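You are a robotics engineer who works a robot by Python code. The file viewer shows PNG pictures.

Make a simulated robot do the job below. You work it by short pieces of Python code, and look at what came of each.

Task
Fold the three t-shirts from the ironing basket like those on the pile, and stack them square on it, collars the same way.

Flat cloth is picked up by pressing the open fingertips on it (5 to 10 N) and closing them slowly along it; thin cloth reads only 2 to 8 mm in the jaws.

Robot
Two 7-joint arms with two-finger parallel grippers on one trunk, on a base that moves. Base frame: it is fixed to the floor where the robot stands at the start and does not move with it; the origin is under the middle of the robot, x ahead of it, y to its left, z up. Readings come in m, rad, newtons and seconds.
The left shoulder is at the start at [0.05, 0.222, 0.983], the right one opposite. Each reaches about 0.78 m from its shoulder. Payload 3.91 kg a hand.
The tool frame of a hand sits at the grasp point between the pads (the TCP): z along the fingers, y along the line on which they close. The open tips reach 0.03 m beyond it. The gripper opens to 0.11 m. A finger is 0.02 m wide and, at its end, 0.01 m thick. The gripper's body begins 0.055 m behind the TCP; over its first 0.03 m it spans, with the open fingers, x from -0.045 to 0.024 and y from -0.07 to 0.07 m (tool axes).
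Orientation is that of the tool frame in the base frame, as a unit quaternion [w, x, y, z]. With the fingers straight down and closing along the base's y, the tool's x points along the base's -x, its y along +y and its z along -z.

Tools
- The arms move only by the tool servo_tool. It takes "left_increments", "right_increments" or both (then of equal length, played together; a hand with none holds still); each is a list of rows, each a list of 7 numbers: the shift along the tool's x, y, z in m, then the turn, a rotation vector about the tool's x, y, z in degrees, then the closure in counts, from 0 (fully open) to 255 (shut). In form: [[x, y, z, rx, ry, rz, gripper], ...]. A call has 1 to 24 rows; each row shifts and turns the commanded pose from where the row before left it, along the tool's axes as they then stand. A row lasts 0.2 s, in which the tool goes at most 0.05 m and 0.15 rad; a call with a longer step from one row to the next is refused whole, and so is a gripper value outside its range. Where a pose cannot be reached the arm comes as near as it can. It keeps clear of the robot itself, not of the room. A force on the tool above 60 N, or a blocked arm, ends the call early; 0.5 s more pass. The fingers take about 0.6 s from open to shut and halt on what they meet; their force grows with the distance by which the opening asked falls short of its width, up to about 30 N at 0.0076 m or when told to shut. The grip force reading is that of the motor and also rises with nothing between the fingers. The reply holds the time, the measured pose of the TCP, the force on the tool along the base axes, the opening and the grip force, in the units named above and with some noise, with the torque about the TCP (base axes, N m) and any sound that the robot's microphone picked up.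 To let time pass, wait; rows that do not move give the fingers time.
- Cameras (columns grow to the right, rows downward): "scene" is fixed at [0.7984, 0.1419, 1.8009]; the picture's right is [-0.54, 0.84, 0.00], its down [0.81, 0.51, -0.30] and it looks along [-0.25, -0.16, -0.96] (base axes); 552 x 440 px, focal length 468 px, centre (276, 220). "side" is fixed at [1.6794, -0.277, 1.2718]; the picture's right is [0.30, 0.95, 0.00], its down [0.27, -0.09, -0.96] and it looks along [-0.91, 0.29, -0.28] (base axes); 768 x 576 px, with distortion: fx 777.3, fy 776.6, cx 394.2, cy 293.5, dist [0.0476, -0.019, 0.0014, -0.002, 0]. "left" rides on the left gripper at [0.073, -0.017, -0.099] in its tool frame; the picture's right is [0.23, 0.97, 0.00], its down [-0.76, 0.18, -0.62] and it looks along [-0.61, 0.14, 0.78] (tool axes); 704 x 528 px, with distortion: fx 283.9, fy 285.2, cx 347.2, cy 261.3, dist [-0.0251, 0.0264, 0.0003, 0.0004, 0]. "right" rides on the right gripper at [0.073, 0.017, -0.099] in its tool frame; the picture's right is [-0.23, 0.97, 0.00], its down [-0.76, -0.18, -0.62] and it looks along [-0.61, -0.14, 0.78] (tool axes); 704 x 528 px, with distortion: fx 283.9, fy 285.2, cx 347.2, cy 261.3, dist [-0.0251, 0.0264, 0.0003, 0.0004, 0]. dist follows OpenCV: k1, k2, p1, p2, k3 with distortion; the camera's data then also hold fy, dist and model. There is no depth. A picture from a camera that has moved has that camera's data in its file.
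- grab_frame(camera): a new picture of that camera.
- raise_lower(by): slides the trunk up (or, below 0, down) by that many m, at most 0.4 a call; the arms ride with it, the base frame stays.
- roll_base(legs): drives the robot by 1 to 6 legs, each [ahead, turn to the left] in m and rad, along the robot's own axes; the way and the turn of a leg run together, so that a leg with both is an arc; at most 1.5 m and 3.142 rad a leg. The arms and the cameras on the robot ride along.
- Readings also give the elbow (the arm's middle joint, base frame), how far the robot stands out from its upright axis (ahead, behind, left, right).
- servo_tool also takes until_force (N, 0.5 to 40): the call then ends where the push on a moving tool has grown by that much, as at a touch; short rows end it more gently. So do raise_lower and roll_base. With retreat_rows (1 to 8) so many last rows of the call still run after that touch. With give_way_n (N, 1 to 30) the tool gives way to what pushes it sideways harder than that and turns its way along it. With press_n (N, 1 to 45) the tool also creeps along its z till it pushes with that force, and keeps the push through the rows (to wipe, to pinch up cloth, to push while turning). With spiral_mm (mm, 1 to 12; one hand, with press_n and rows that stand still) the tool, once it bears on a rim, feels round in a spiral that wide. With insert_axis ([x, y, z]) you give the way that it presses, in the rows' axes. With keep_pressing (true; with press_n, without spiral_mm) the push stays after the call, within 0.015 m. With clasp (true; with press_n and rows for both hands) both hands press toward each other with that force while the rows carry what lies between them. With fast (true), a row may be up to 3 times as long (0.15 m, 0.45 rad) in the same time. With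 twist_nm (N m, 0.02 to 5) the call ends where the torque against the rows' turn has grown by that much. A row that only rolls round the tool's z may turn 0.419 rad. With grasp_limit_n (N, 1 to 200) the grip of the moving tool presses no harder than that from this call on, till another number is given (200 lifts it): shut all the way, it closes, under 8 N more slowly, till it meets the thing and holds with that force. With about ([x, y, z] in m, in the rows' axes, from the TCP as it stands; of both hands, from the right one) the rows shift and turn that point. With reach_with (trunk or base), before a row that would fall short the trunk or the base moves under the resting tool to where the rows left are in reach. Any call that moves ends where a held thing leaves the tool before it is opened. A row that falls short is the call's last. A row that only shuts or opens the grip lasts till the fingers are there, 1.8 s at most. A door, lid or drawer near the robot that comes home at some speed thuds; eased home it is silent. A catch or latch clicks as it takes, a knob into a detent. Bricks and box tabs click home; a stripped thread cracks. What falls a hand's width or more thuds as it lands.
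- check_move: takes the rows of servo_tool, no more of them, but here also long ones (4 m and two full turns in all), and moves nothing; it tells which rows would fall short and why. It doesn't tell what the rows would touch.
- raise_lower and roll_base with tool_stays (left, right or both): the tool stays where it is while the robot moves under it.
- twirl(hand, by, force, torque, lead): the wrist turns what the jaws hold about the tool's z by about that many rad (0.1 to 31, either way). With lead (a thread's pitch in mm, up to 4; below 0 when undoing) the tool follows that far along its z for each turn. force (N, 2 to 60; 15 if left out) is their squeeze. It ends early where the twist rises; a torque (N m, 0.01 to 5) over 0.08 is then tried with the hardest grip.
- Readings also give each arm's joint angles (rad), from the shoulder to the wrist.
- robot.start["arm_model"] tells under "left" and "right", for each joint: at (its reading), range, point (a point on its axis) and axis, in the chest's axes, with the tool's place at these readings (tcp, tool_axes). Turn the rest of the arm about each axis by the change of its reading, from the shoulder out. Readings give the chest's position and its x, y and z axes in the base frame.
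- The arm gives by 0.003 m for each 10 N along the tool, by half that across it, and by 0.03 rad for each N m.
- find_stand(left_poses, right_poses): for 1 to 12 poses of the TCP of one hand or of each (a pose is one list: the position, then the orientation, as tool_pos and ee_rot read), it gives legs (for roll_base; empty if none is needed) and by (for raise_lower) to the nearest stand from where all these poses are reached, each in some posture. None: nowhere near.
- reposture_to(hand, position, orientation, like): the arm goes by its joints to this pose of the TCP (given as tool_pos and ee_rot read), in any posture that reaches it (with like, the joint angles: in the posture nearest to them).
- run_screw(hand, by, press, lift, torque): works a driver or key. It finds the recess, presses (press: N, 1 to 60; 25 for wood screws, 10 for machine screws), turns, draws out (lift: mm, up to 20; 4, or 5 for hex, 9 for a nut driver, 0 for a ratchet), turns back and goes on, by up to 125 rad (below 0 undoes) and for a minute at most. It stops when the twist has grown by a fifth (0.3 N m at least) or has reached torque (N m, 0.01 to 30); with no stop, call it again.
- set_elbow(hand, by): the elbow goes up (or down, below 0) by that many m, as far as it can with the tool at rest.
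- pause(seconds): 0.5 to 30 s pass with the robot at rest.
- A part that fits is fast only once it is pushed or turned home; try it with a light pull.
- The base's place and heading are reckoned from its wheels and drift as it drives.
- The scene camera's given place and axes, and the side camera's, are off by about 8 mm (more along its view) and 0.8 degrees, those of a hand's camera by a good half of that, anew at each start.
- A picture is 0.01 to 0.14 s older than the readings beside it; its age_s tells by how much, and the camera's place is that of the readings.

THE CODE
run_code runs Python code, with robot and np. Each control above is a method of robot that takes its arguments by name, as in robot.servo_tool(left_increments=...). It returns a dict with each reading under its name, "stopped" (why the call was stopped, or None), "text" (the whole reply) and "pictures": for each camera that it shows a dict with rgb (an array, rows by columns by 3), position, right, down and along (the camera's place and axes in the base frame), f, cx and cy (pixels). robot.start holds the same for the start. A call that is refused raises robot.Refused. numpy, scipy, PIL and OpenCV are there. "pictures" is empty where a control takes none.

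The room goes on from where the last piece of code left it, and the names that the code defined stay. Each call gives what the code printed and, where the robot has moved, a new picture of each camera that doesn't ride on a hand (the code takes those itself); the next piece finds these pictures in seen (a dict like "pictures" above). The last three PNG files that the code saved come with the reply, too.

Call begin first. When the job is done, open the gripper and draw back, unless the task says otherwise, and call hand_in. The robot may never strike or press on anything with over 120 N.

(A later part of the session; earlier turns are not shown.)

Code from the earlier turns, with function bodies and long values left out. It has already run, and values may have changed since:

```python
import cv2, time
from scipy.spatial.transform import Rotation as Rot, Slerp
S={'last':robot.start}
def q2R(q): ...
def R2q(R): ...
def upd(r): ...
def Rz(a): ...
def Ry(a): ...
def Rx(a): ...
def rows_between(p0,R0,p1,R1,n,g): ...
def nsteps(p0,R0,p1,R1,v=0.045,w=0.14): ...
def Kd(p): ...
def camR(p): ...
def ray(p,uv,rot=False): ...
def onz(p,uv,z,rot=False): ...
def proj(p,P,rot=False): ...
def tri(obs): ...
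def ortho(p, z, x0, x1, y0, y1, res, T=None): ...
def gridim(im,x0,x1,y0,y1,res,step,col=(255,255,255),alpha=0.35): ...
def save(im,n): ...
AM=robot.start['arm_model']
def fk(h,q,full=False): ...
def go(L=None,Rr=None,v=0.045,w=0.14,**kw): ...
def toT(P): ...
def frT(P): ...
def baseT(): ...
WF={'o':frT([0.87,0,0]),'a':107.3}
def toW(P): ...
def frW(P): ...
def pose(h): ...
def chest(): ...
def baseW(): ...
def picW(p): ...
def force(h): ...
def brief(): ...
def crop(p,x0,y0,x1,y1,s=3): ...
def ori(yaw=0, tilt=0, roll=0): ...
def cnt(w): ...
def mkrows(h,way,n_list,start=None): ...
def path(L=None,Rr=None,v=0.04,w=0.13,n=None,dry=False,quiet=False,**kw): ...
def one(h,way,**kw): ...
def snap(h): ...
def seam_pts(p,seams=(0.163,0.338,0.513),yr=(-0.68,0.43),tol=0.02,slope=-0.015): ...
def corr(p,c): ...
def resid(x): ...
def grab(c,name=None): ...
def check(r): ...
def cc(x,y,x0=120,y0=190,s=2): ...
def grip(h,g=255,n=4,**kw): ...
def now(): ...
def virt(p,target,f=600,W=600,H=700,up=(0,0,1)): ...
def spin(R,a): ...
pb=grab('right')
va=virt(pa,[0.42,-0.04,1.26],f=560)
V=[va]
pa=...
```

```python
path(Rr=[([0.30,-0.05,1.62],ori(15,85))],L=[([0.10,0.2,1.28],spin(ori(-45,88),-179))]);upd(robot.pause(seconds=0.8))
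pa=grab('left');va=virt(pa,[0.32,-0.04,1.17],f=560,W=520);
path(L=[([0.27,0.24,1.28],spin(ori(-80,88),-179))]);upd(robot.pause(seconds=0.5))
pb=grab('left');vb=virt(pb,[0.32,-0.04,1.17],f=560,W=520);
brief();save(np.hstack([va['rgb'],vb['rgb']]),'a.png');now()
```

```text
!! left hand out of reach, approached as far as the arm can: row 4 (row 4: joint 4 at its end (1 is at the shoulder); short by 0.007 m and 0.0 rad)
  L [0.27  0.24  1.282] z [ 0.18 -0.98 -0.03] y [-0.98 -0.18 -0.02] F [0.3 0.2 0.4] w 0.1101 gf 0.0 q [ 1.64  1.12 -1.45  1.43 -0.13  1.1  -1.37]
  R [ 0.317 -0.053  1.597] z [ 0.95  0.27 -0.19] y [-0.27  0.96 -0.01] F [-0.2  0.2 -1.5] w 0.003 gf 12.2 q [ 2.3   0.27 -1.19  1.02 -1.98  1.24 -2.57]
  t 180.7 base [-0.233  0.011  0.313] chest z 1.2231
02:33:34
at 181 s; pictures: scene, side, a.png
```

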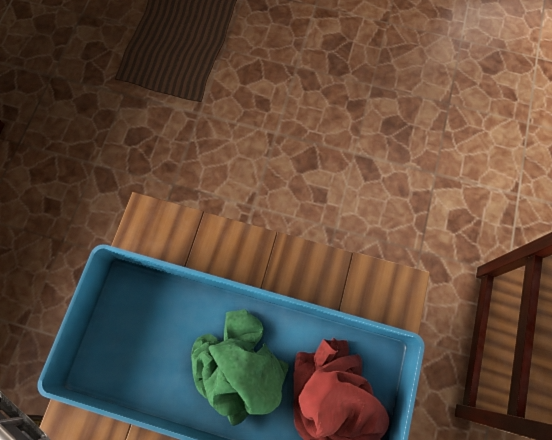

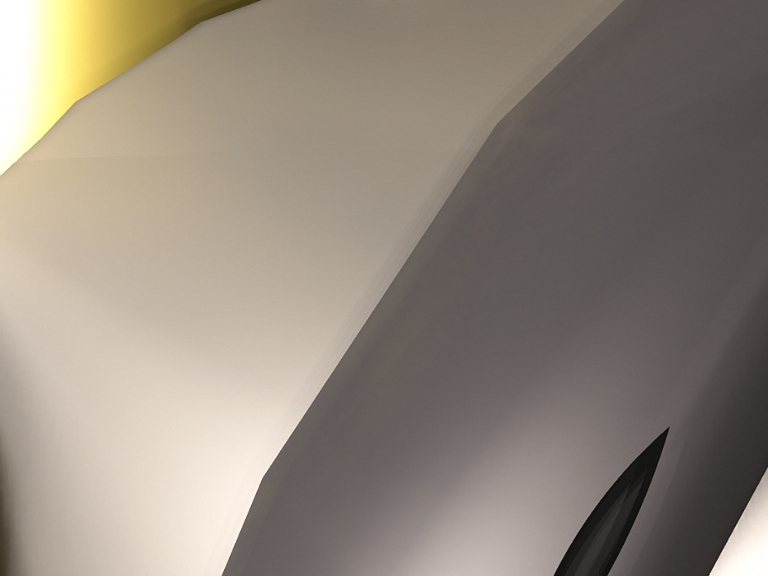

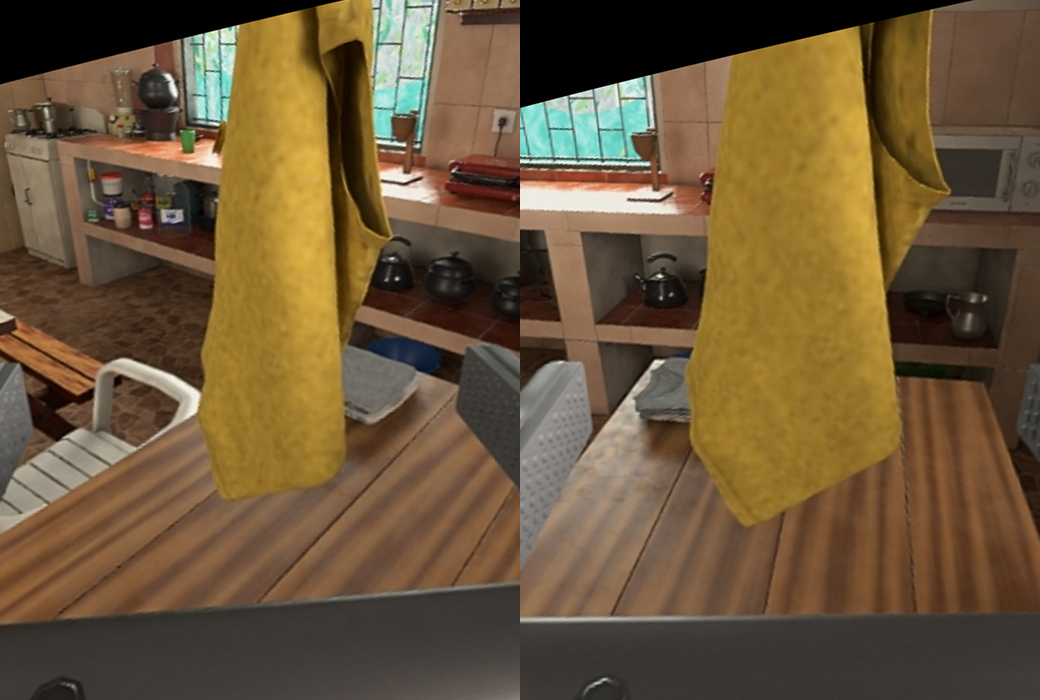

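```python
print('neck2',tri([(va,(391,237),0),(vb,(429,193),0)]))
print('hem',tri([(va,(224,499),0),(vb,(226,526),0)]))
for uv in[(365,295),(400,240)]:
    print(ray(vb,uv),vb['position'])
path(L=[([0.13,0.08,1.24],spin(ori(-42,80),-179))],dry=True)
```

```text
neck2 (array([ 0.212, -0.04 ,  1.289]), [0.0004887288089457536, 0.0004887288089455231])
hem (array([ 0.345, -0.016,  1.01 ]), [0.0036734108514048167, 0.0036734108514048487])
[[-0.048 -0.936 -0.349]] [0.266 0.332 1.357]
[[-0.1   -0.961 -0.256]] [0.266 0.332 1.357]
left hand would fall short: row 1 (row 1: joint 4 at its end (1 is at the shoulder); short by 0.036 m and 0.105 rad; the last pose is in reach with the trunk moved by -0.1 m; with reach_with the robot looks for a place from which the rows are in reach)
at 181 s; pictures: scene, side
```

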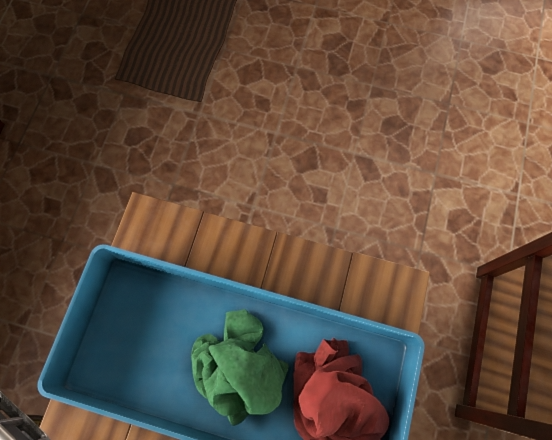

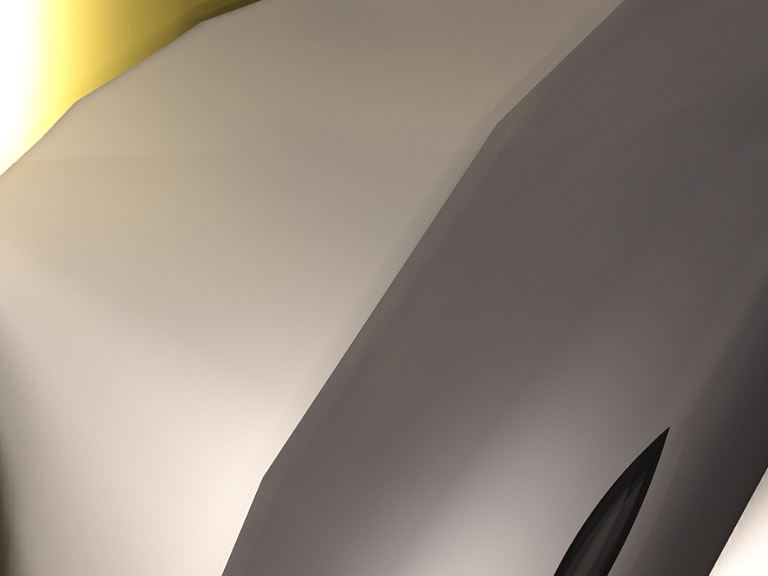

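```python
pR,RR=pose('right')
path(Rr=[([0.43,0.0,1.55],)],L=[([0.22,0.12,1.22],spin(ori(-35,80),-179))],v=0.03)
path(L=[([0.21,0.04,1.20],spin(ori(-20,80),-179))],v=0.03);upd(robot.pause(seconds=0.8))
pa=grab('left');va=virt(pa,[0.36,0.0,1.18],f=400,W=700,H=600);
brief();save(va['rgb'],'a.png');now();print(proj(va,[0.325,0.013,1.242]))
```

```text
L [0.209 0.04  1.2  ] z [ 0.93 -0.34 -0.16] y [-0.34 -0.94 -0.01] F [ 0.   0.1 -0.9] w 0.1101 gf 0.0 q [ 2.21  0.46 -2.13  2.39  0.28 -1.28 -1.05]
  R [ 0.431 -0.002  1.55 ] z [ 0.95  0.26 -0.19] y [-0.27  0.96 -0.01] F [-0.3 -0.4 -0.1] w 0.003 gf 11.6 q [ 2.21 -0.13 -1.2   0.3  -1.96  0.92 -2.88]
  t 186.3 base [-0.233  0.011  0.313] chest z 1.224
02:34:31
[[348.816 217.628]]
at 187 s; pictures: scene, side, a.png
```

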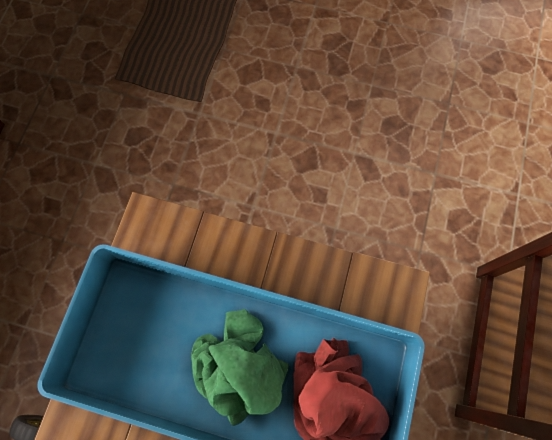

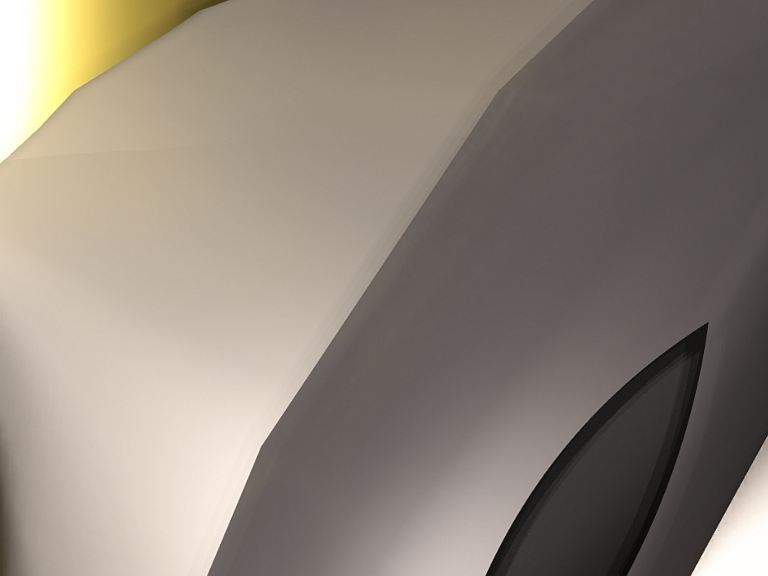

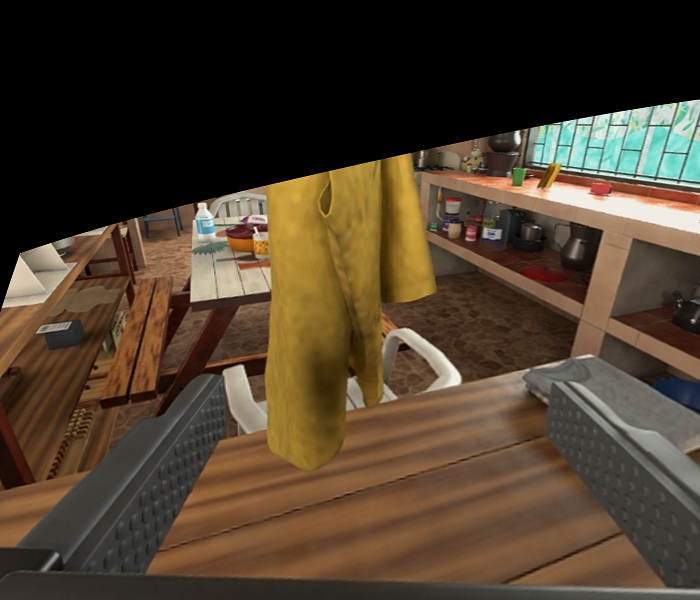

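```python
path(L=[([0.27,0.04,1.222],spin(ori(-15,85),-179),cnt(0.045))],v=0.03)
pb=grab('left');vb=virt(pb,[0.34,0.02,1.22],f=400,W=500,H=500)
print(tri([(va,(325,216),0),(vb,(250,230),0)]))
brief();save(vb['rgb'],'a.png');now();print(proj(vb,[0.325,0.02,1.242]))
```

```text
(array([0.3  , 0.033, 1.249]), [0.0008278374014105428, 0.0008278374014105688])
  L [0.271 0.039 1.223] z [ 0.96 -0.26 -0.09] y [-0.26 -0.97 -0.02] F [-0.1 -0.7  0.7] w 0.0452 gf 0.1 q [ 2.18  0.42 -2.12  2.17  0.26 -1.23 -1.08]
  R [ 0.431 -0.002  1.55 ] z [ 0.95  0.26 -0.19] y [-0.27  0.96 -0.01] F [-0.2  0.3 -0.7] w 0.003 gf 11.9 q [ 2.21 -0.13 -1.2   0.3  -1.96  0.92 -2.88]
  t 190.6 base [-0.233  0.011  0.313] chest z 1.224
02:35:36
[[262.586 217.108]]
at 191 s; pictures: scene, side, a.png
```

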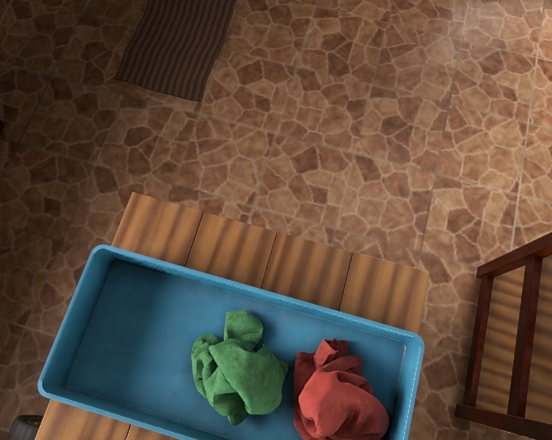

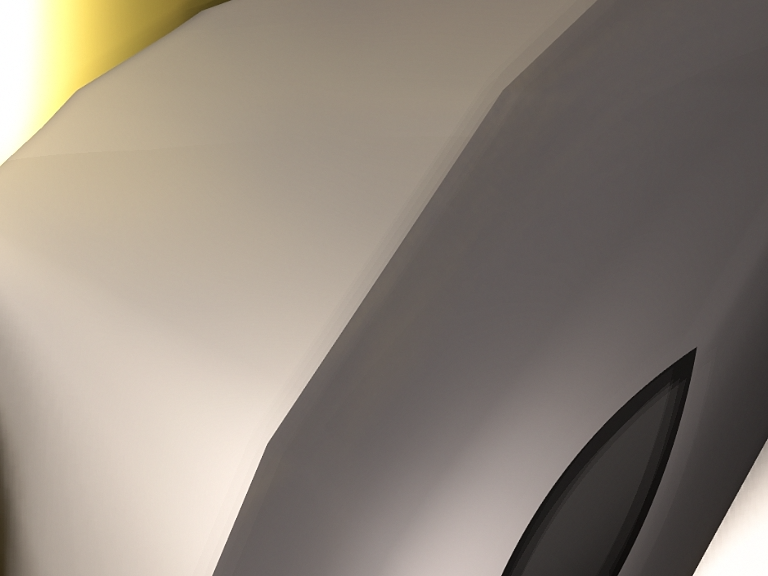

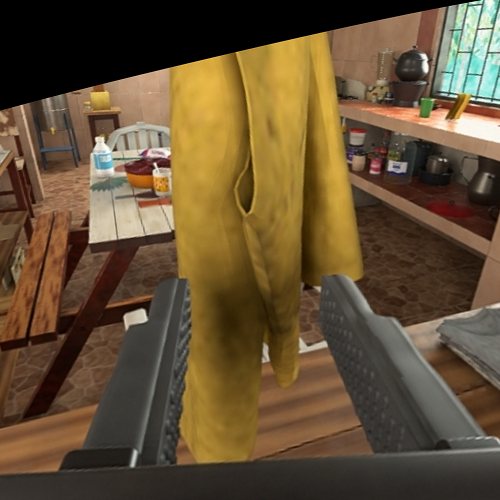

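```python
print(tri([(va,(325,216),0),(vb,(247,215),0)]))
def shut(h,g=255):
    hs=[h] if isinstance(h,str) else h
    return path(**{('L' if x=='left' else 'Rr'):[(None,None,g)] for x in hs},n=[1])
path(L=[([0.332,0.02,1.218],)],v=0.02)
shut('left');brief()
pb=grab('left');vb=virt(pb,[0.40,0.02,1.20],f=300,W=500,H=500)
path(L=[([0.30,0.10,1.30],spin(ori(-20,75),-179)),([0.27,0.18,1.40],spin(ori(-20,70),-120))],Rr=[([0.35,-0.08,1.47],ori(15,65)),([0.27,-0.15,1.40],ori(15,50))],v=0.03);brief()
pa=grab('left');pc=grab('right');save(np.hstack([pa['rgb'][::-1,::-1][190:],pc['rgb'][::-1,::-1][190:]]),'b.png');save(vb['rgb'],'a.png');now()
```

```text
(array([0.326, 0.025, 1.243]), [0.0005697820413679939, 0.0005697820413680325])
  L [0.331 0.021 1.219] z [ 0.96 -0.26 -0.09] y [-0.26 -0.97 -0.02] F [-0.4 -0.3  0.2] w 0.0025 gf 30.2 q [ 2.11  0.33 -2.13  1.91  0.24 -1.07 -1.09]
  R [ 0.431 -0.002  1.55 ] z [ 0.95  0.27 -0.19] y [-0.27  0.96 -0.01] F [-1.4 -0.2 -1.4] w 0.003 gf 11.9 q [ 2.22 -0.14 -1.2   0.29 -1.96  0.91 -2.89]
  t 192.5 base [-0.233  0.011  0.313] chest z 1.2238
  !! left hand out of reach, approached as far as the arm can: row 12 (row 12: joint 7 at its end (1 is at the shoulder); short by 0.006 m and 0.052 rad)
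  L [0.275 0.165 1.383] z [ 0.88 -0.33 -0.33] y [-0.46 -0.52 -0.72] F [ 0.3 -0.4 -0.1] w 0.0025 gf 30.5 q [ 2.84  0.74 -2.36  1.93  1.49 -0.54 -3.01]
  R [ 0.278 -0.138  1.409] z [ 0.76  0.2  -0.62] y [-0.26  0.97 -0.  ] F [-0.4  0.3 -0.1] w 0.003 gf 12.4 q [ 2.09  0.68 -1.22  1.59 -1.73  1.55 -2.44]
  t 197.1 base [-0.233  0.011  0.313] chest z 1.223
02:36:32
at 199 s; pictures: scene, side, b.png, a.png
```

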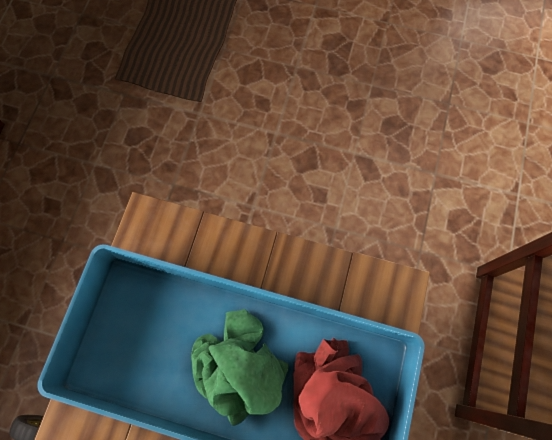

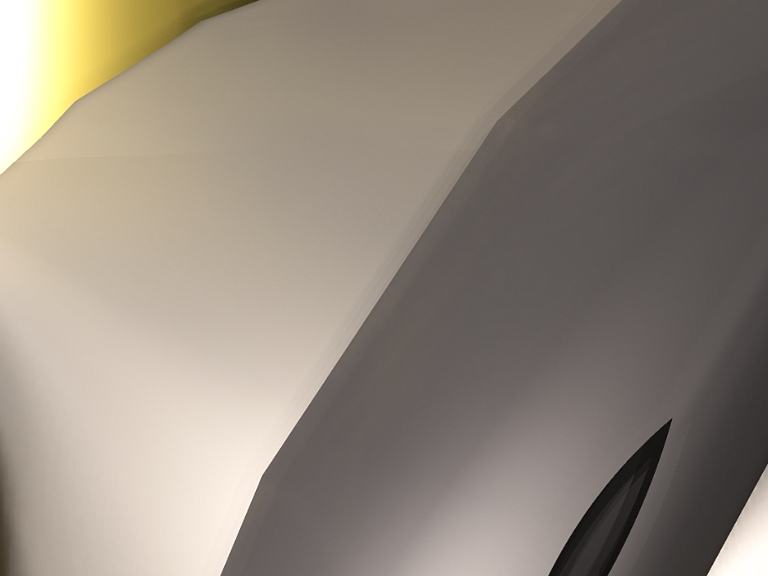

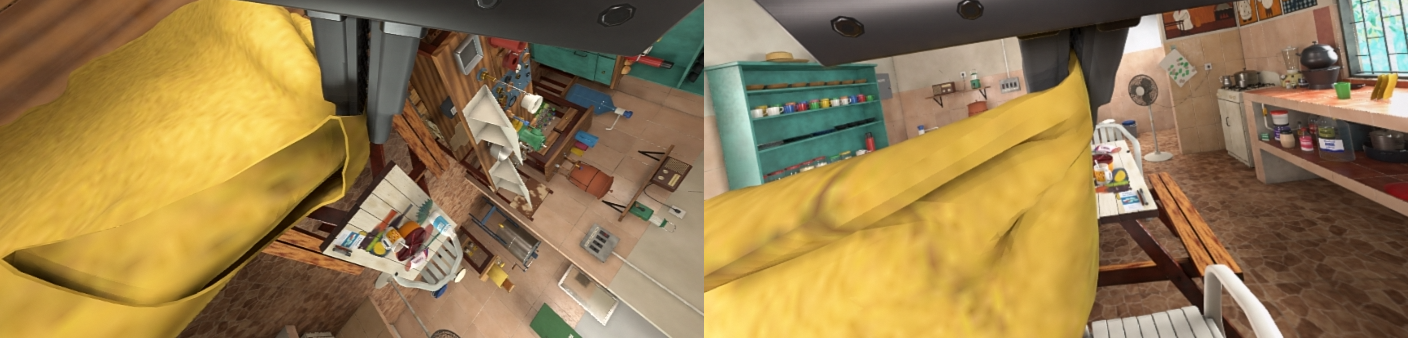

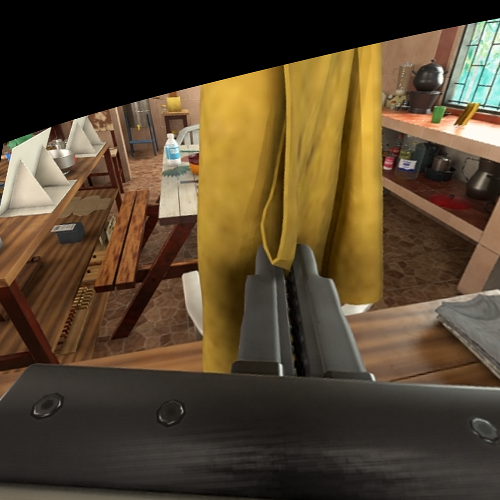

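```python
def ik(h,P,R,q0,iters=100,bias=None):
    c,Rc=chest(); Pc=Rc.T@(np.array(P)-c); Rt=Rc.T@R; lim=np.array(AM[h]['range']); q=np.array(q0,float)
    for it in range(iters):
        p,RR,pts,axs=fk(h,q,True); e=np.r_[Pc-p,0.3*Rot.from_matrix(Rt@RR.T).as_rotvec()]
        J=np.r_[np.cross(axs,p-pts).T,0.3*axs.T]; Ji=J.T@np.linalg.inv(J@J.T+1e-4*np.eye(6))
        dq=Ji@e
        if bias is not None and it<iters-15: dq+=(np.eye(7)-Ji@J)@(0.2*(np.array(bias)-q))
        m=np.abs(dq).max()
        if m>0.25: dq*=0.25/m
        q=np.clip(q+dq,lim[:,0]+0.02,lim[:,1]-0.02)
        if m<1e-4: break
    return q,float(np.linalg.norm(e))
QN=np.array([1.9,0.8,-1.7,1.7,-1.4,1.3,-0.8])
def repost(h,P,R,like=None):
    if like is None:
        q,e=ik(h,P,R,QN,bias=QN); print('ik',q.round(2),round(e,4)); like=q
    r=upd(robot.reposture_to(hand=h,position=[float(x) for x in frW(P)],orientation=R2q(Rz(WF['a'])@R),like=[float(x) for x in like])); check(r)
path(L=[([0.28,0.12,1.38],)],Rr=[([0.28,-0.10,1.40],spin(ori(0,50),45))])
repost('left',[0.28,0.13,1.38],spin(ori(0,50),-100));brief()
path(L=[([0.33,0.17,1.40],ori(90,0,-50))],Rr=[([0.33,-0.15,1.40],ori(-90,0,50))],v=0.02);brief()
pa=grab('left');pc=grab('right');save(np.hstack([pa['rgb'][::-1,::-1][190:],pc['rgb'][::-1,::-1][190:]]),'b.png');now()
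```

```text
ik [ 2.33  0.54 -1.62  1.61 -1.67  1.46 -0.33] 0.0001
Traceback (most recent call last):
  File "code36", line 20, in <module>
    repost('left',[0.28,0.13,1.38],spin(ori(0,50),-100));brief()
    ~~~~~~^^^^^^^^^^^^^^^^^^^^^^^^^^^^^^^^^^^^^^^^^^^^^^
  File "code36", line 18, in repost
    r=upd(robot.reposture_to(hand=h,position=[float(x) for x in frW(P)],orientation=R2q(Rz(WF['a'])@R),like=[float(x) for x in like])); check(r)
          ~~~~~~~~~~~~~~~~~~^^^^^^^^^^^^^^^^^^^^^^^^^^^^^^^^^^^^^^^^^^^^^^^^^^^^^^^^^^^^^^^^^^^^^^^^^^^^^^^^^^^^^^^^^^^^^^^^^^^^^^^^^
Refused: it found no way there; nothing moved
at 202 s; pictures: scene, side
```

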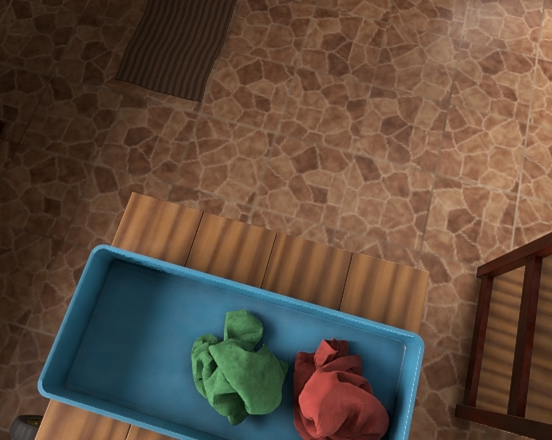

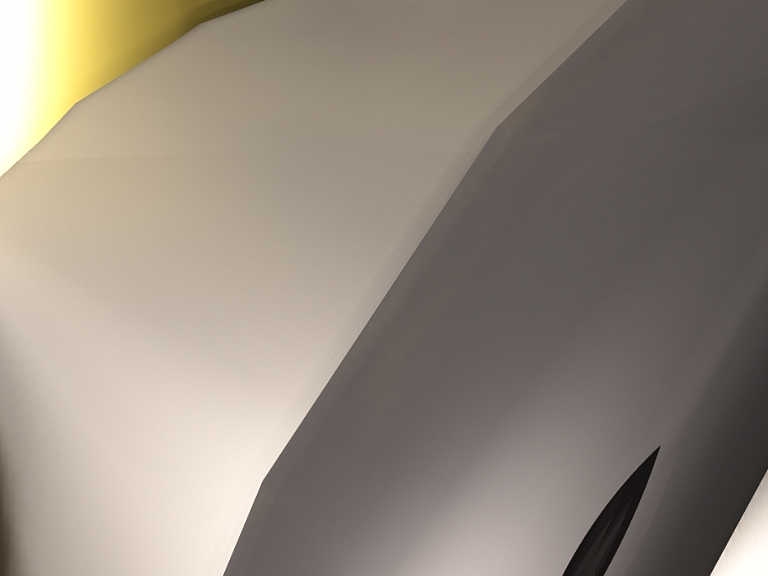

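```python
brief()
q=np.array(S['last']['left_joint angles']);q2=q.copy();q2[4]-=np.pi;q2[5]*=-1;q2[6]+=np.pi
try:
    repost('left',*pose('left'),like=q2)
except robot.Refused as e: print(e)
brief()
```

```text
L [0.28  0.122 1.38 ] z [ 0.89 -0.33 -0.32] y [-0.46 -0.52 -0.72] F [-0.4 -0.7 -0.5] w 0.0025 gf 29.6 q [ 2.62  0.71 -2.1   1.9   1.33 -0.7  -2.88]
  R [ 0.279 -0.103  1.4  ] z [ 0.76  0.01 -0.65] y [0.45 0.71 0.54] F [ 1.4 -0.9  0. ] w 0.003 gf 12.2 q [ 2.11  0.49 -1.26  1.54 -1.87  1.71 -1.36]
  t 201.8 base [-0.233  0.011  0.313] chest z 1.2228
it found no way there; nothing moved
  L [0.28  0.122 1.38 ] z [ 0.89 -0.33 -0.32] y [-0.46 -0.52 -0.72] F [-0.4 -0.7 -0.5] w 0.0025 gf 29.6 q [ 2.62  0.71 -2.1   1.9   1.33 -0.7  -2.88]
  R [ 0.279 -0.103  1.4  ] z [ 0.76  0.01 -0.65] y [0.45 0.71 0.54] F [ 1.4 -0.9  0. ] w 0.003 gf 12.2 q [ 2.11  0.49 -1.26  1.54 -1.87  1.71 -1.36]
  t 201.8 base [-0.233  0.011  0.313] chest z 1.2228
at 202 s; pictures: scene, side
```

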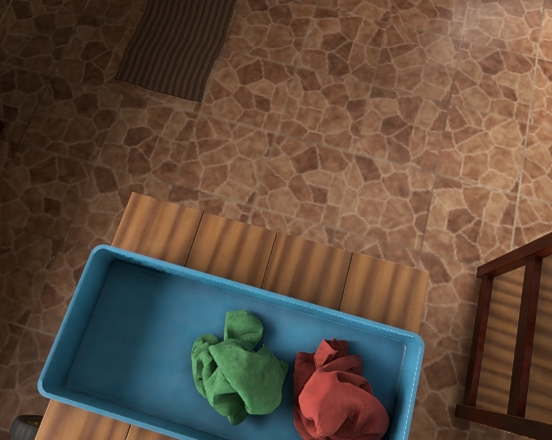

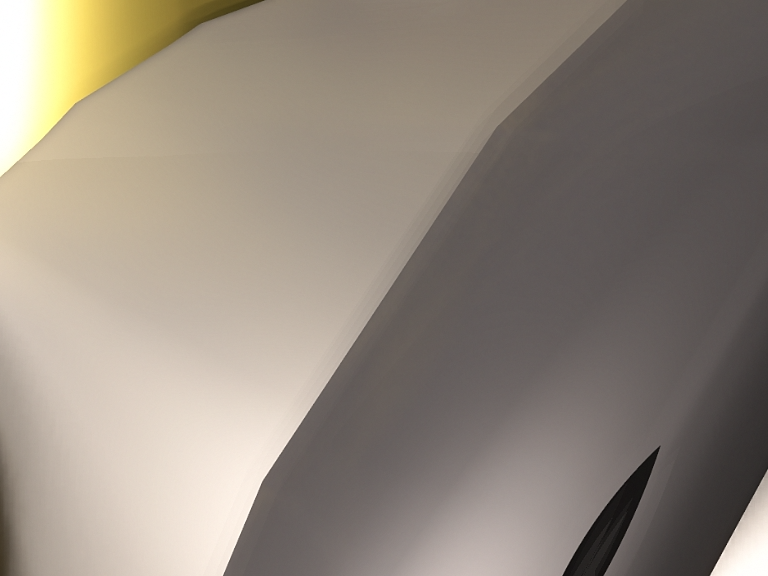

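```python
def fkW(h,q):
    c,Rc=chest(); p,R=fk(h,q); return c+Rc@p,Rc@R
def wrist_way(h,ws,P,nper=6):
    q=np.array(S['last'][h+'_joint angles']); way=[]; c,Rc=chest(); Pc=Rc.T@(np.array(P)-c)
    for wv in ws:
        w0=q[4:].copy()
        for i in range(1,nper+1):
            q[4:]=w0+(np.array(wv)-w0)*i/nper
            for it in range(20):
                p,RR,pts,axs=fk(h,q,True); J=np.cross(axs,p-pts).T[:,:4]; q[:4]+=np.linalg.pinv(J)@(Pc-p)*0.7
            way.append(fkW(h,q))
        print(q.round(2),way[-1][1][:,2].round(2))
    return way
way=wrist_way('left',[(0,-0.45,-1.6),(0,0.5,-1.6),(-1.4,0.9,-0.3)],[0.30,0.14,1.38],4)
path(L=way,w=0.1);brief()
```

```text
[ 2.53  0.85 -2.26  2.01  0.   -0.45 -1.6 ] [ 0.86 -0.49  0.11]
[ 2.51  0.82 -2.25  1.61  0.    0.5  -1.6 ] [ 0.53 -0.82 -0.21]
[ 2.6   0.62 -2.07  1.66 -1.4   0.9  -0.3 ] [ 0.8  -0.24 -0.55]
  L [0.301 0.139 1.38 ] z [ 0.8  -0.24 -0.55] y [-0.6  -0.32 -0.73] F [-0.8 -0.3 -0.7] w 0.0025 gf 30.5 q [ 2.89  0.37 -2.56  1.65 -0.87  0.56 -0.55]
  R [ 0.281 -0.102  1.398] z [ 0.76  0.01 -0.65] y [0.45 0.71 0.54] F [-0.4 -0.3  0.1] w 0.003 gf 12.1 q [ 2.11  0.49 -1.26  1.54 -1.87  1.71 -1.36]
  t 208.8 base [-0.233  0.011  0.313] chest z 1.2234
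at 209 s; pictures: scene, side
```

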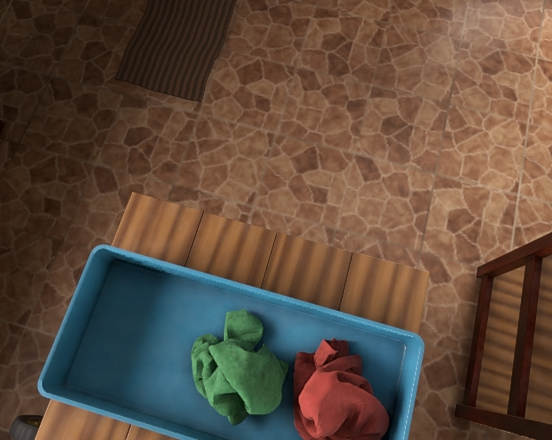

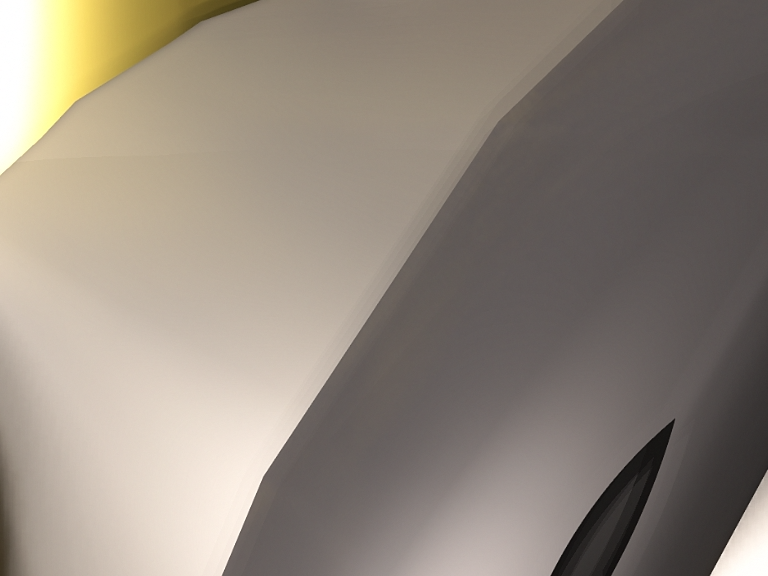

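```python
r=upd(robot.set_elbow(hand='left',by=-0.05));check(r)
path(L=[([0.33,0.16,1.40],ori(90,0,-45))],Rr=[([0.33,-0.16,1.40],ori(-90,0,45))],v=0.02);brief()
pa=grab('left');pc=grab('right');save(np.hstack([pa['rgb'][::-1,::-1][190:],pc['rgb'][::-1,::-1][190:]]),'b.png');now()
```

```text
L [0.329 0.16  1.401] z [ 0.71  0.01 -0.7 ] y [-0.7  -0.   -0.71] F [ 0.   0.1 -0.9] w 0.0025 gf 30.3 q [ 2.54  0.39 -2.07  1.26 -1.26  1.23 -0.8 ]
  R [ 0.329 -0.159  1.4  ] z [ 0.71 -0.01 -0.7 ] y [ 0.7  -0.    0.71] F [ 0.2 -0.4  0.2] w 0.003 gf 11.7 q [ 2.05  0.51 -1.21  1.31 -1.9   1.7  -0.83]
  t 213.1 base [-0.233  0.011  0.313] chest z 1.2236
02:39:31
at 214 s; pictures: scene, side, b.png
```

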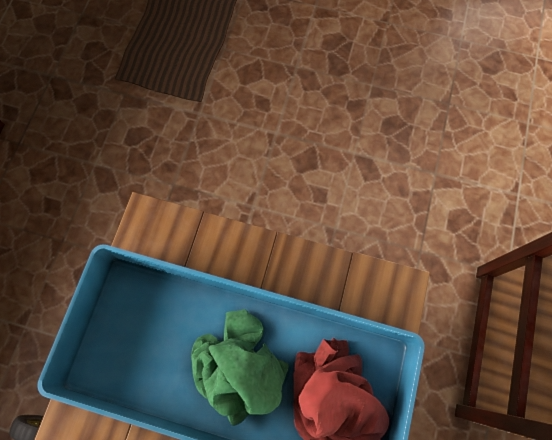

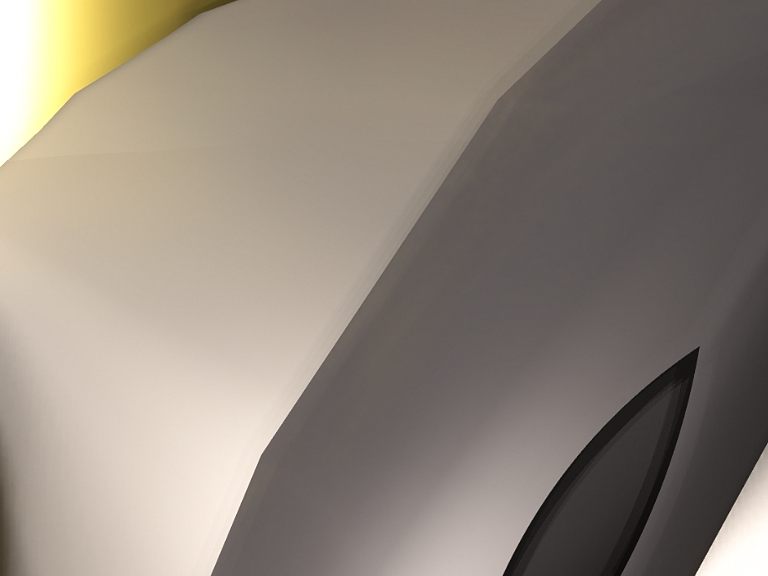

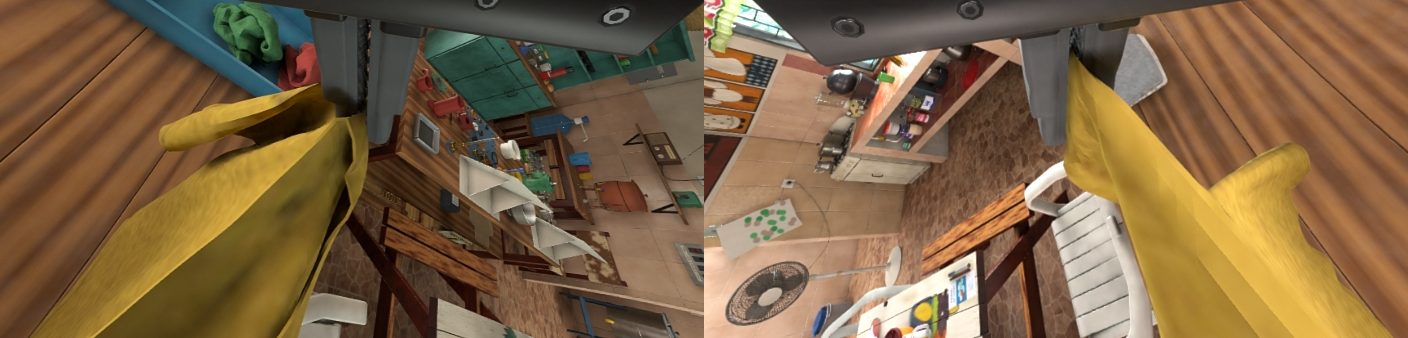

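```python
def two(xs,ys,zs,ts,**kw):
    return path(L=[([x,ys[0],z],ori(90,0,-t)) for x,z,t in zip(xs,zs,ts)],Rr=[([x,ys[1],z],ori(-90,0,t)) for x,z,t in zip(xs,zs,ts)],**kw)
two([0.48,0.46,0.18,0.05],(0.13,-0.21),[1.36,1.26,0.90,0.845],[60,55,35,30],v=0.035);brief()
path(L=[(None,None,cnt(0.04))],Rr=[(None,None,cnt(0.04))],n=[1])
two([0.0,0.05],(0.15,-0.22),[0.93,1.05],[25,10])
def overview(y0=0.0,name='a.png',b=(-0.06,0.72,-0.5,0.5,0.001),z=0.805,x=0.1,h=1.22):
    path(L=[([x,y0+0.13,h],ori(-8,-12),0)],Rr=[([x,y0-0.13,h],ori(8,-12),0)]);upd(robot.pause(seconds=0.5))
    pl=grab('left');pr=grab('right'); return pl,pr
pl,pr=overview(-0.02);brief()
save(np.hstack([pl['rgb'][::-1,::-1][190:],pr['rgb'][::-1,::-1][190:]]),'b.png');now()
```

```text
!! right hand out of reach, approached as far as the arm can: row 1 (row 1: joint 5 at its end (1 is at the shoulder); short by 0.021 m and 0.0 rad)
  L [0.1   0.128 0.869] z [ 0.53 -0.   -0.85] y [-0.85  0.   -0.53] F [-0.2 -0.7 -0.7] w 0.0025 gf 29.7 q [ 1.47  0.49 -2.3   2.27 -2.72  1.34  0.59]
  R [ 0.119 -0.21   0.877] z [ 0.52  0.   -0.85] y [0.85 0.   0.52] F [-0.4 -0.2 -0.7] w 0.003 gf 12.3 q [ 1.06  1.13 -1.82  2.33 -2.84  1.18  0.  ]
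  t 222.2 base [-0.233  0.011  0.313] chest z 1.2194
  !! right hand out of reach, approached as far as the arm can: row 2 (row 2: joint 4, 5 at its end (1 is at the shoulder); short by 0.008 m and 0.0 rad)
  !! right hand out of reach, approached as far as the arm can: row 1 (row 1: joint 4, 5 at its end (1 is at the shoulder); short by 0.02 m and 0.105 rad)
  L [0.055 0.139 0.922] z [ 0.45 -0.04 -0.89] y [-0.89  0.11 -0.45] F [ 0.7 -0.   0.4] w 0.0445 gf 0.0 q [ 1.57  0.58 -2.28  2.5  -2.61  1.37  0.47]
  R [ 0.069 -0.215  0.902] z [ 0.48  0.01 -0.88] y [0.88 0.01 0.48] F [-0.2 -1.   1. ] w 0.0451 gf 0.1 q [ 1.04  1.22 -1.85  2.5  -2.84  1.25 -0.  ]
  t 225.6 base [-0.233  0.011  0.313] chest z 1.2266
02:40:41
at 226 s; pictures: scene, side, b.png
```

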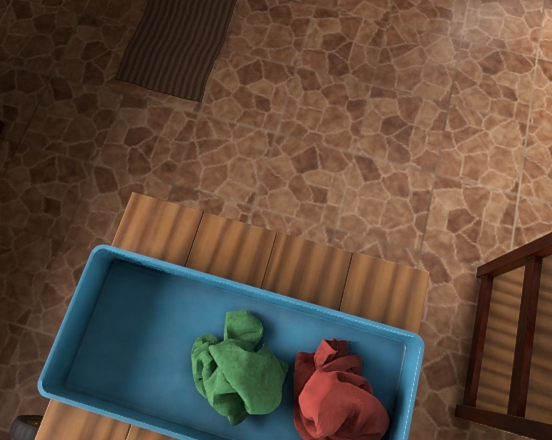

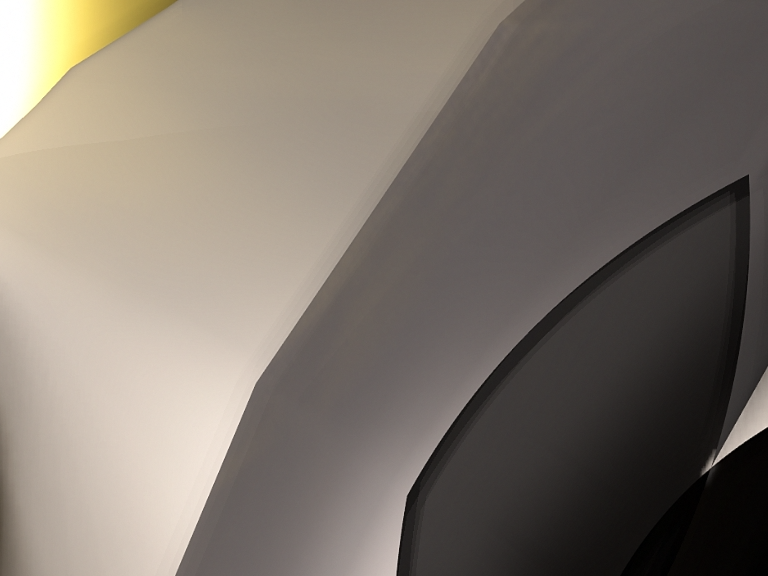

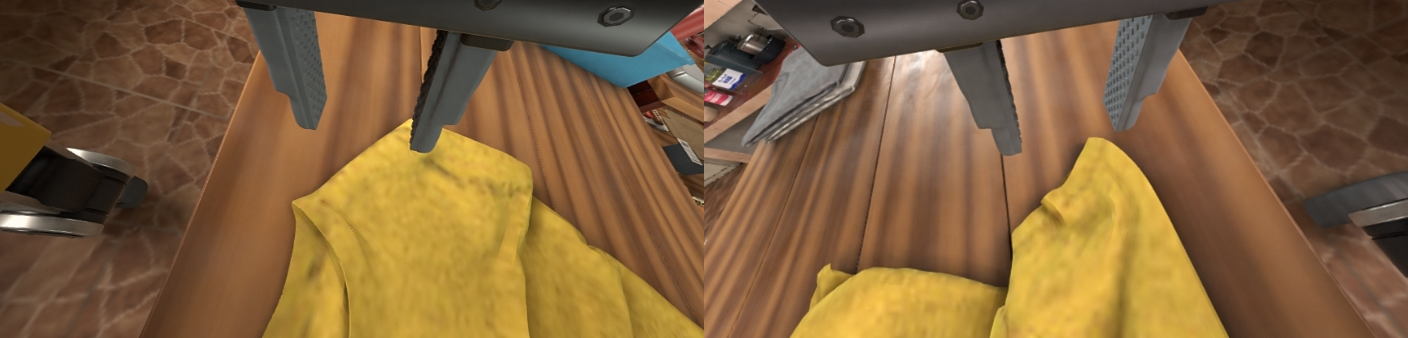

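```python
_path=path
class Fail(Exception): pass
def path(*a,soft=False,**k):
    ok=_path(*a,**k)
    if ok is False and not soft and 'until_force' not in k: brief(); raise Fail('move fell short')
    return ok
path(L=[([0.14,0.16,0.98],ori(80,0,-5)),([0.2,0.16,1.12],ori(40,0,0))],Rr=[([0.14,-0.2,0.98],ori(-80,0,5)),([0.2,-0.2,1.12],ori(-40,0,0))]);brief()
pl,pr=overview(-0.02);brief()
save(np.hstack([pl['rgb'][::-1,::-1][190:],pr['rgb'][::-1,::-1][190:]]),'b.png');now()
```

```text
L [0.202 0.159 1.119] z [-0.01 -0.   -1.  ] y [-0.64  0.77  0.  ] F [-0.7  0.  -0.3] w 0.11 gf 0.0 q [ 2.04  0.64 -1.91  1.77 -1.21  1.46 -1.41]
  R [ 0.2   -0.2    1.119] z [ 0. -0. -1.] y [0.64 0.77 0.  ] F [1.1 0.4 0.4] w 0.1103 gf 0.0 q [ 1.7   0.88 -1.46  1.84 -1.44  1.75 -1.45]
  t 228.2 base [-0.233  0.011  0.313] chest z 1.2272
  L [0.099 0.11  1.219] z [-0.2   0.02 -0.98] y [ 0.14  0.99 -0.  ] F [-0.3 -0.  -0.3] w 0.11 gf 0.1 q [ 2.14  0.55 -1.64  1.82 -0.85  1.75 -1.98]
  R [ 0.098 -0.149  1.22 ] z [-0.21 -0.03 -0.98] y [-0.14  0.99  0.  ] F [ 0.2  0.8 -0.7] w 0.1103 gf 0.1 q [ 2.09  0.76 -1.57  1.9  -0.9   1.87 -2.02]
  t 230.7 base [-0.233  0.011  0.313] chest z 1.2236
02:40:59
at 231 s; pictures: scene, side, b.png
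```

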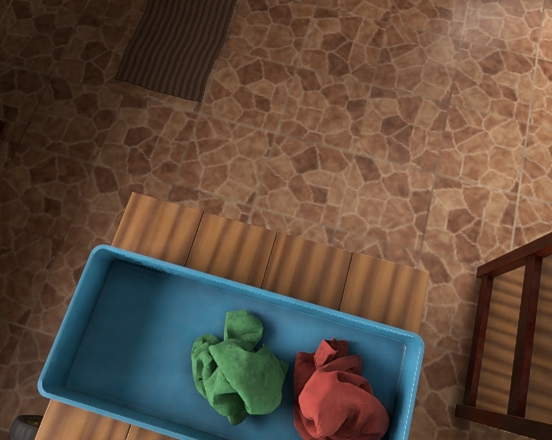

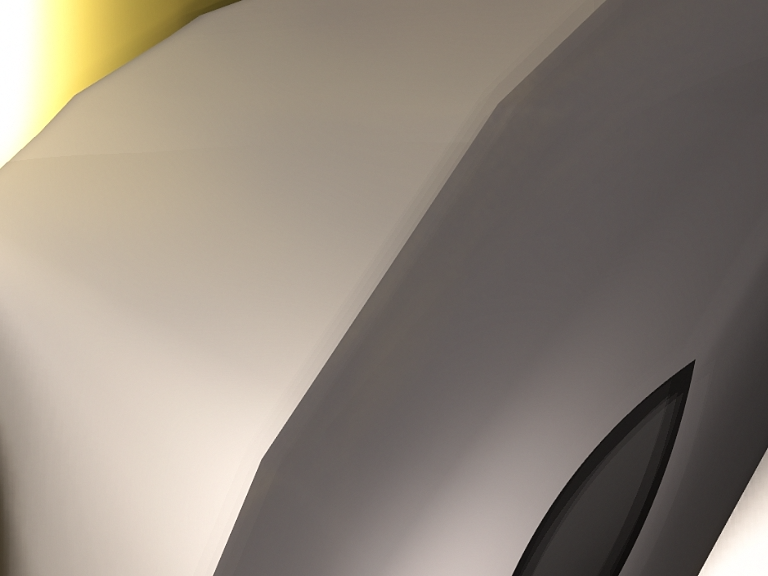

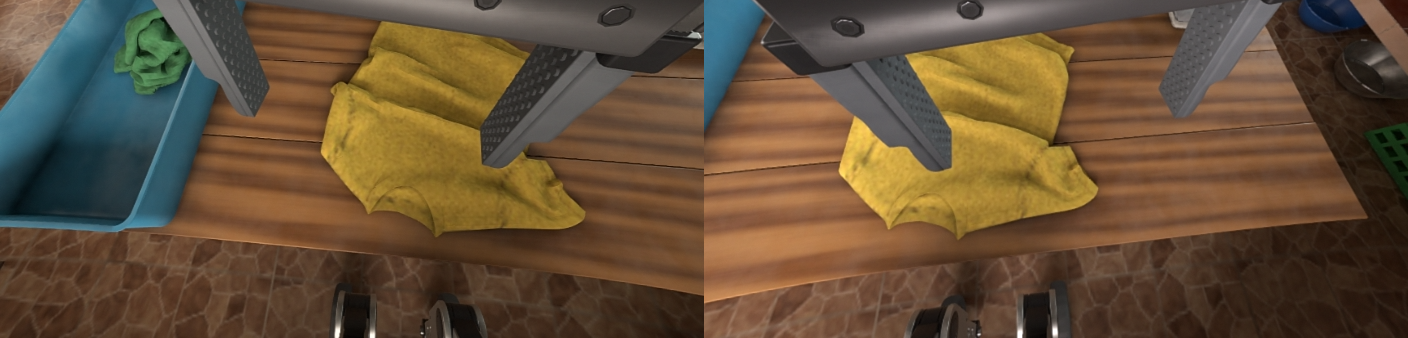

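```python
import itertools
def addmask(p,h):
    P,R=pose(h); w=S['last'][h+'_width']/2; m=np.ones(p['rgb'].shape[:2],'u1')*255
    boxes=[([-.012,.012],[s*(w-.002),s*(w+.013)],[0,.032]) for s in(1,-1)]+[([-.013,.013],[s*(w-.002),s*(w+.024)],[-.055,.008]) for s in(1,-1)]+[([-.015,.015],[s*(w-.002),s*(w+.03)],[-.058,-.04]) for s in(1,-1)]
    for bx in boxes:
        pts=np.array(list(itertools.product(*bx)))@R.T+P
        cv2.fillConvexPoly(m,cv2.convexHull(proj(p,pts).astype('i4')),0)
    e=proj(p,np.array([[.024,y,-.052] for y in np.linspace(-.075,.075,5)])@R.T+P); k=np.polyfit(e[:,0],e[:,1],1)
    cv2.fillConvexPoly(m,np.array([[0,k[1]],[704,k[1]+704*k[0]],[704,528],[0,528]],'i4'),0)
    m[:2]=0;m[:,:2]=0;m[:,-2:]=0
    p['mask']=cv2.erode(m,np.ones((7,7),'u1')); return p
def shot(h): return addmask(grab(h),h)
def mosaic(ps,b,z=0.805,power=6):
    acc=0;ws=0; x0,x1,y0,y1,res=b
    X,Y=np.meshgrid(np.arange(x1,x0,-res),np.arange(y1,y0,-res),indexing='ij')
    for p in ps:
        im=ortho(p,z,*b).astype('f4'); q=dict(p); q['rgb']=np.clip(cv2.distanceTransform(p['mask'],cv2.DIST_L2,3),0,12).astype('f4'); m=np.clip(ortho(q,z,*b),0,12)/12
        o=p['position']; d2=(X-o[0])**2+(Y-o[1])**2+(z-o[2])**2
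        w=(m**2)*((o[2]-z)/d2*0.4)**power; acc=acc+im*w[...,None]; ws=ws+w
    return np.clip(acc/(ws[...,None]+1e-12),0,255).astype('u1')
def enh(im,g=0.8):
    return (255*(im/255.)**g).astype('u1')
def top(ps,b,name='a.png',z=0.805,step=0.05,g=0.8,alpha=0.18):
    im=enh(mosaic(ps,b,z),g); S['top']=(im,b); save(gridim(im,*b,step,alpha=alpha),name); return im
def survey(y0=0.0,xs=((0.2,-15),(0.33,-5)),dy=0.13,h=1.2):
    ps=[]
    for x,t in xs:
        path(L=[([x,y0+dy,h],ori(0,t),0)],Rr=[([x,y0-dy,h],ori(0,t),0)]);upd(robot.pause(seconds=0.5))
        ps+=[shot('left'),shot('right')]
    return ps
ps=survey(-0.02);top(ps,(-0.04,0.70,-0.42,0.42,0.001));brief();now()
```

```text
L [0.329 0.111 1.199] z [-0.09  0.   -1.  ] y [-0.  1.  0.] F [-0.3  0.9 -0.6] w 0.11 gf 0.1 q [ 1.94  0.08 -1.78  0.64 -1.16  1.84 -2.58]
  R [ 0.332 -0.151  1.199] z [-0.09  0.   -1.  ] y [-0.  1.  0.] F [ 0.9 -0.4  0.9] w 0.1103 gf 0.1 q [ 1.96  0.28 -1.79  0.78 -1.18  1.83 -2.62]
  t 234.1 base [-0.233  0.011  0.313] chest z 1.2237
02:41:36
at 234 s; pictures: scene, side, a.png
```

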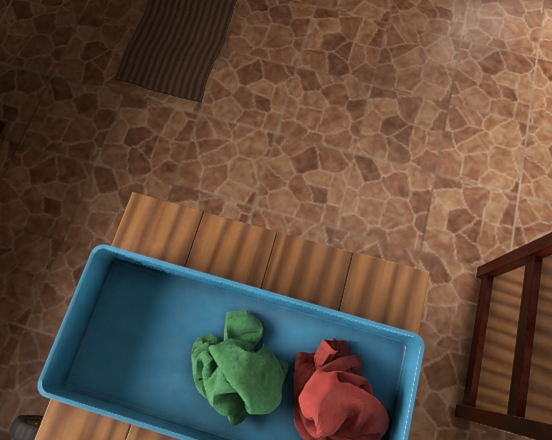

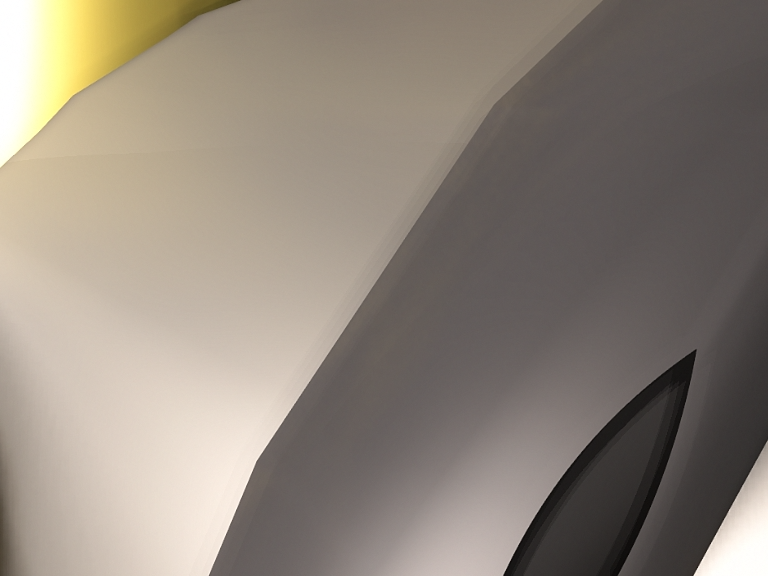

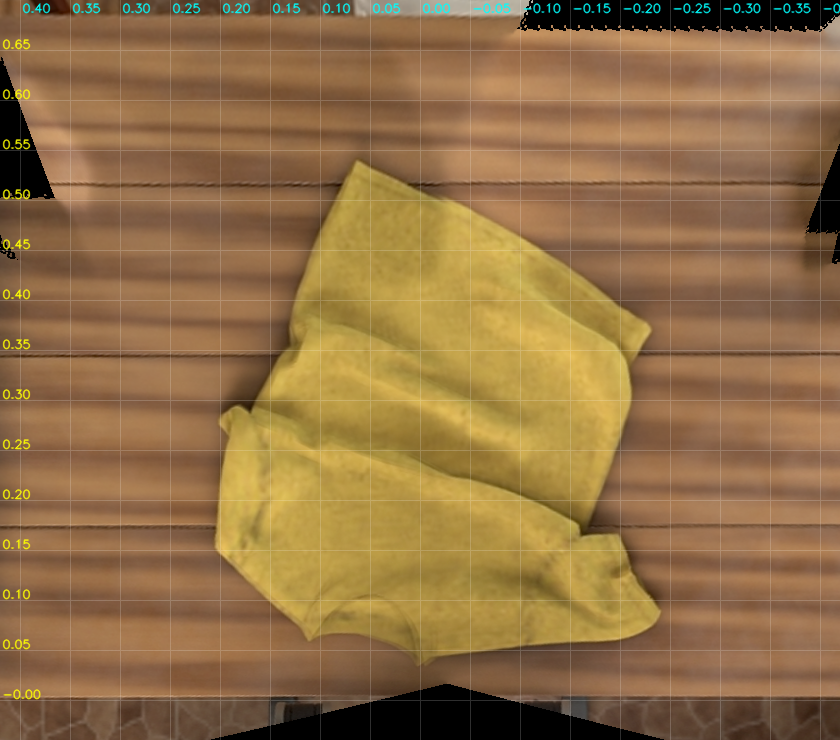

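```python
path(L=[([0.16,0.28,1.05],ori(90,0)),([0.10,0.30,1.0],ori(170,0)),([0.02,0.30,0.98],ori(235,15))]);brief()
pa=grab('left');va=virt(pa,[-0.12,0.05,0.82],f=400,W=600,H=500)
path(L=[([0.10,0.12,0.98],ori(195,15))])
pb=grab('left');vb=virt(pb,[-0.12,0.05,0.82],f=400,W=600,H=500)
save(np.hstack([va['rgb'],vb['rgb']]),'a.png')
```

```text
L [0.02 0.3  0.98] z [-0.15 -0.21 -0.97] y [ 0.82 -0.57 -0.  ] F [-0.7 -1.2 -0.6] w 0.11 gf 0.2 q [ 1.91  1.55 -2.16  2.35 -1.48  1.35  1.71]
  R [ 0.331 -0.151  1.199] z [-0.09  0.   -1.  ] y [-0.  1.  0.] F [0.1 0.7 0.2] w 0.1103 gf 0.1 q [ 1.96  0.27 -1.79  0.78 -1.18  1.84 -2.62]
  t 241.6 base [-0.233  0.011  0.313] chest z 1.2216
at 243 s; pictures: scene, side, a.png
```

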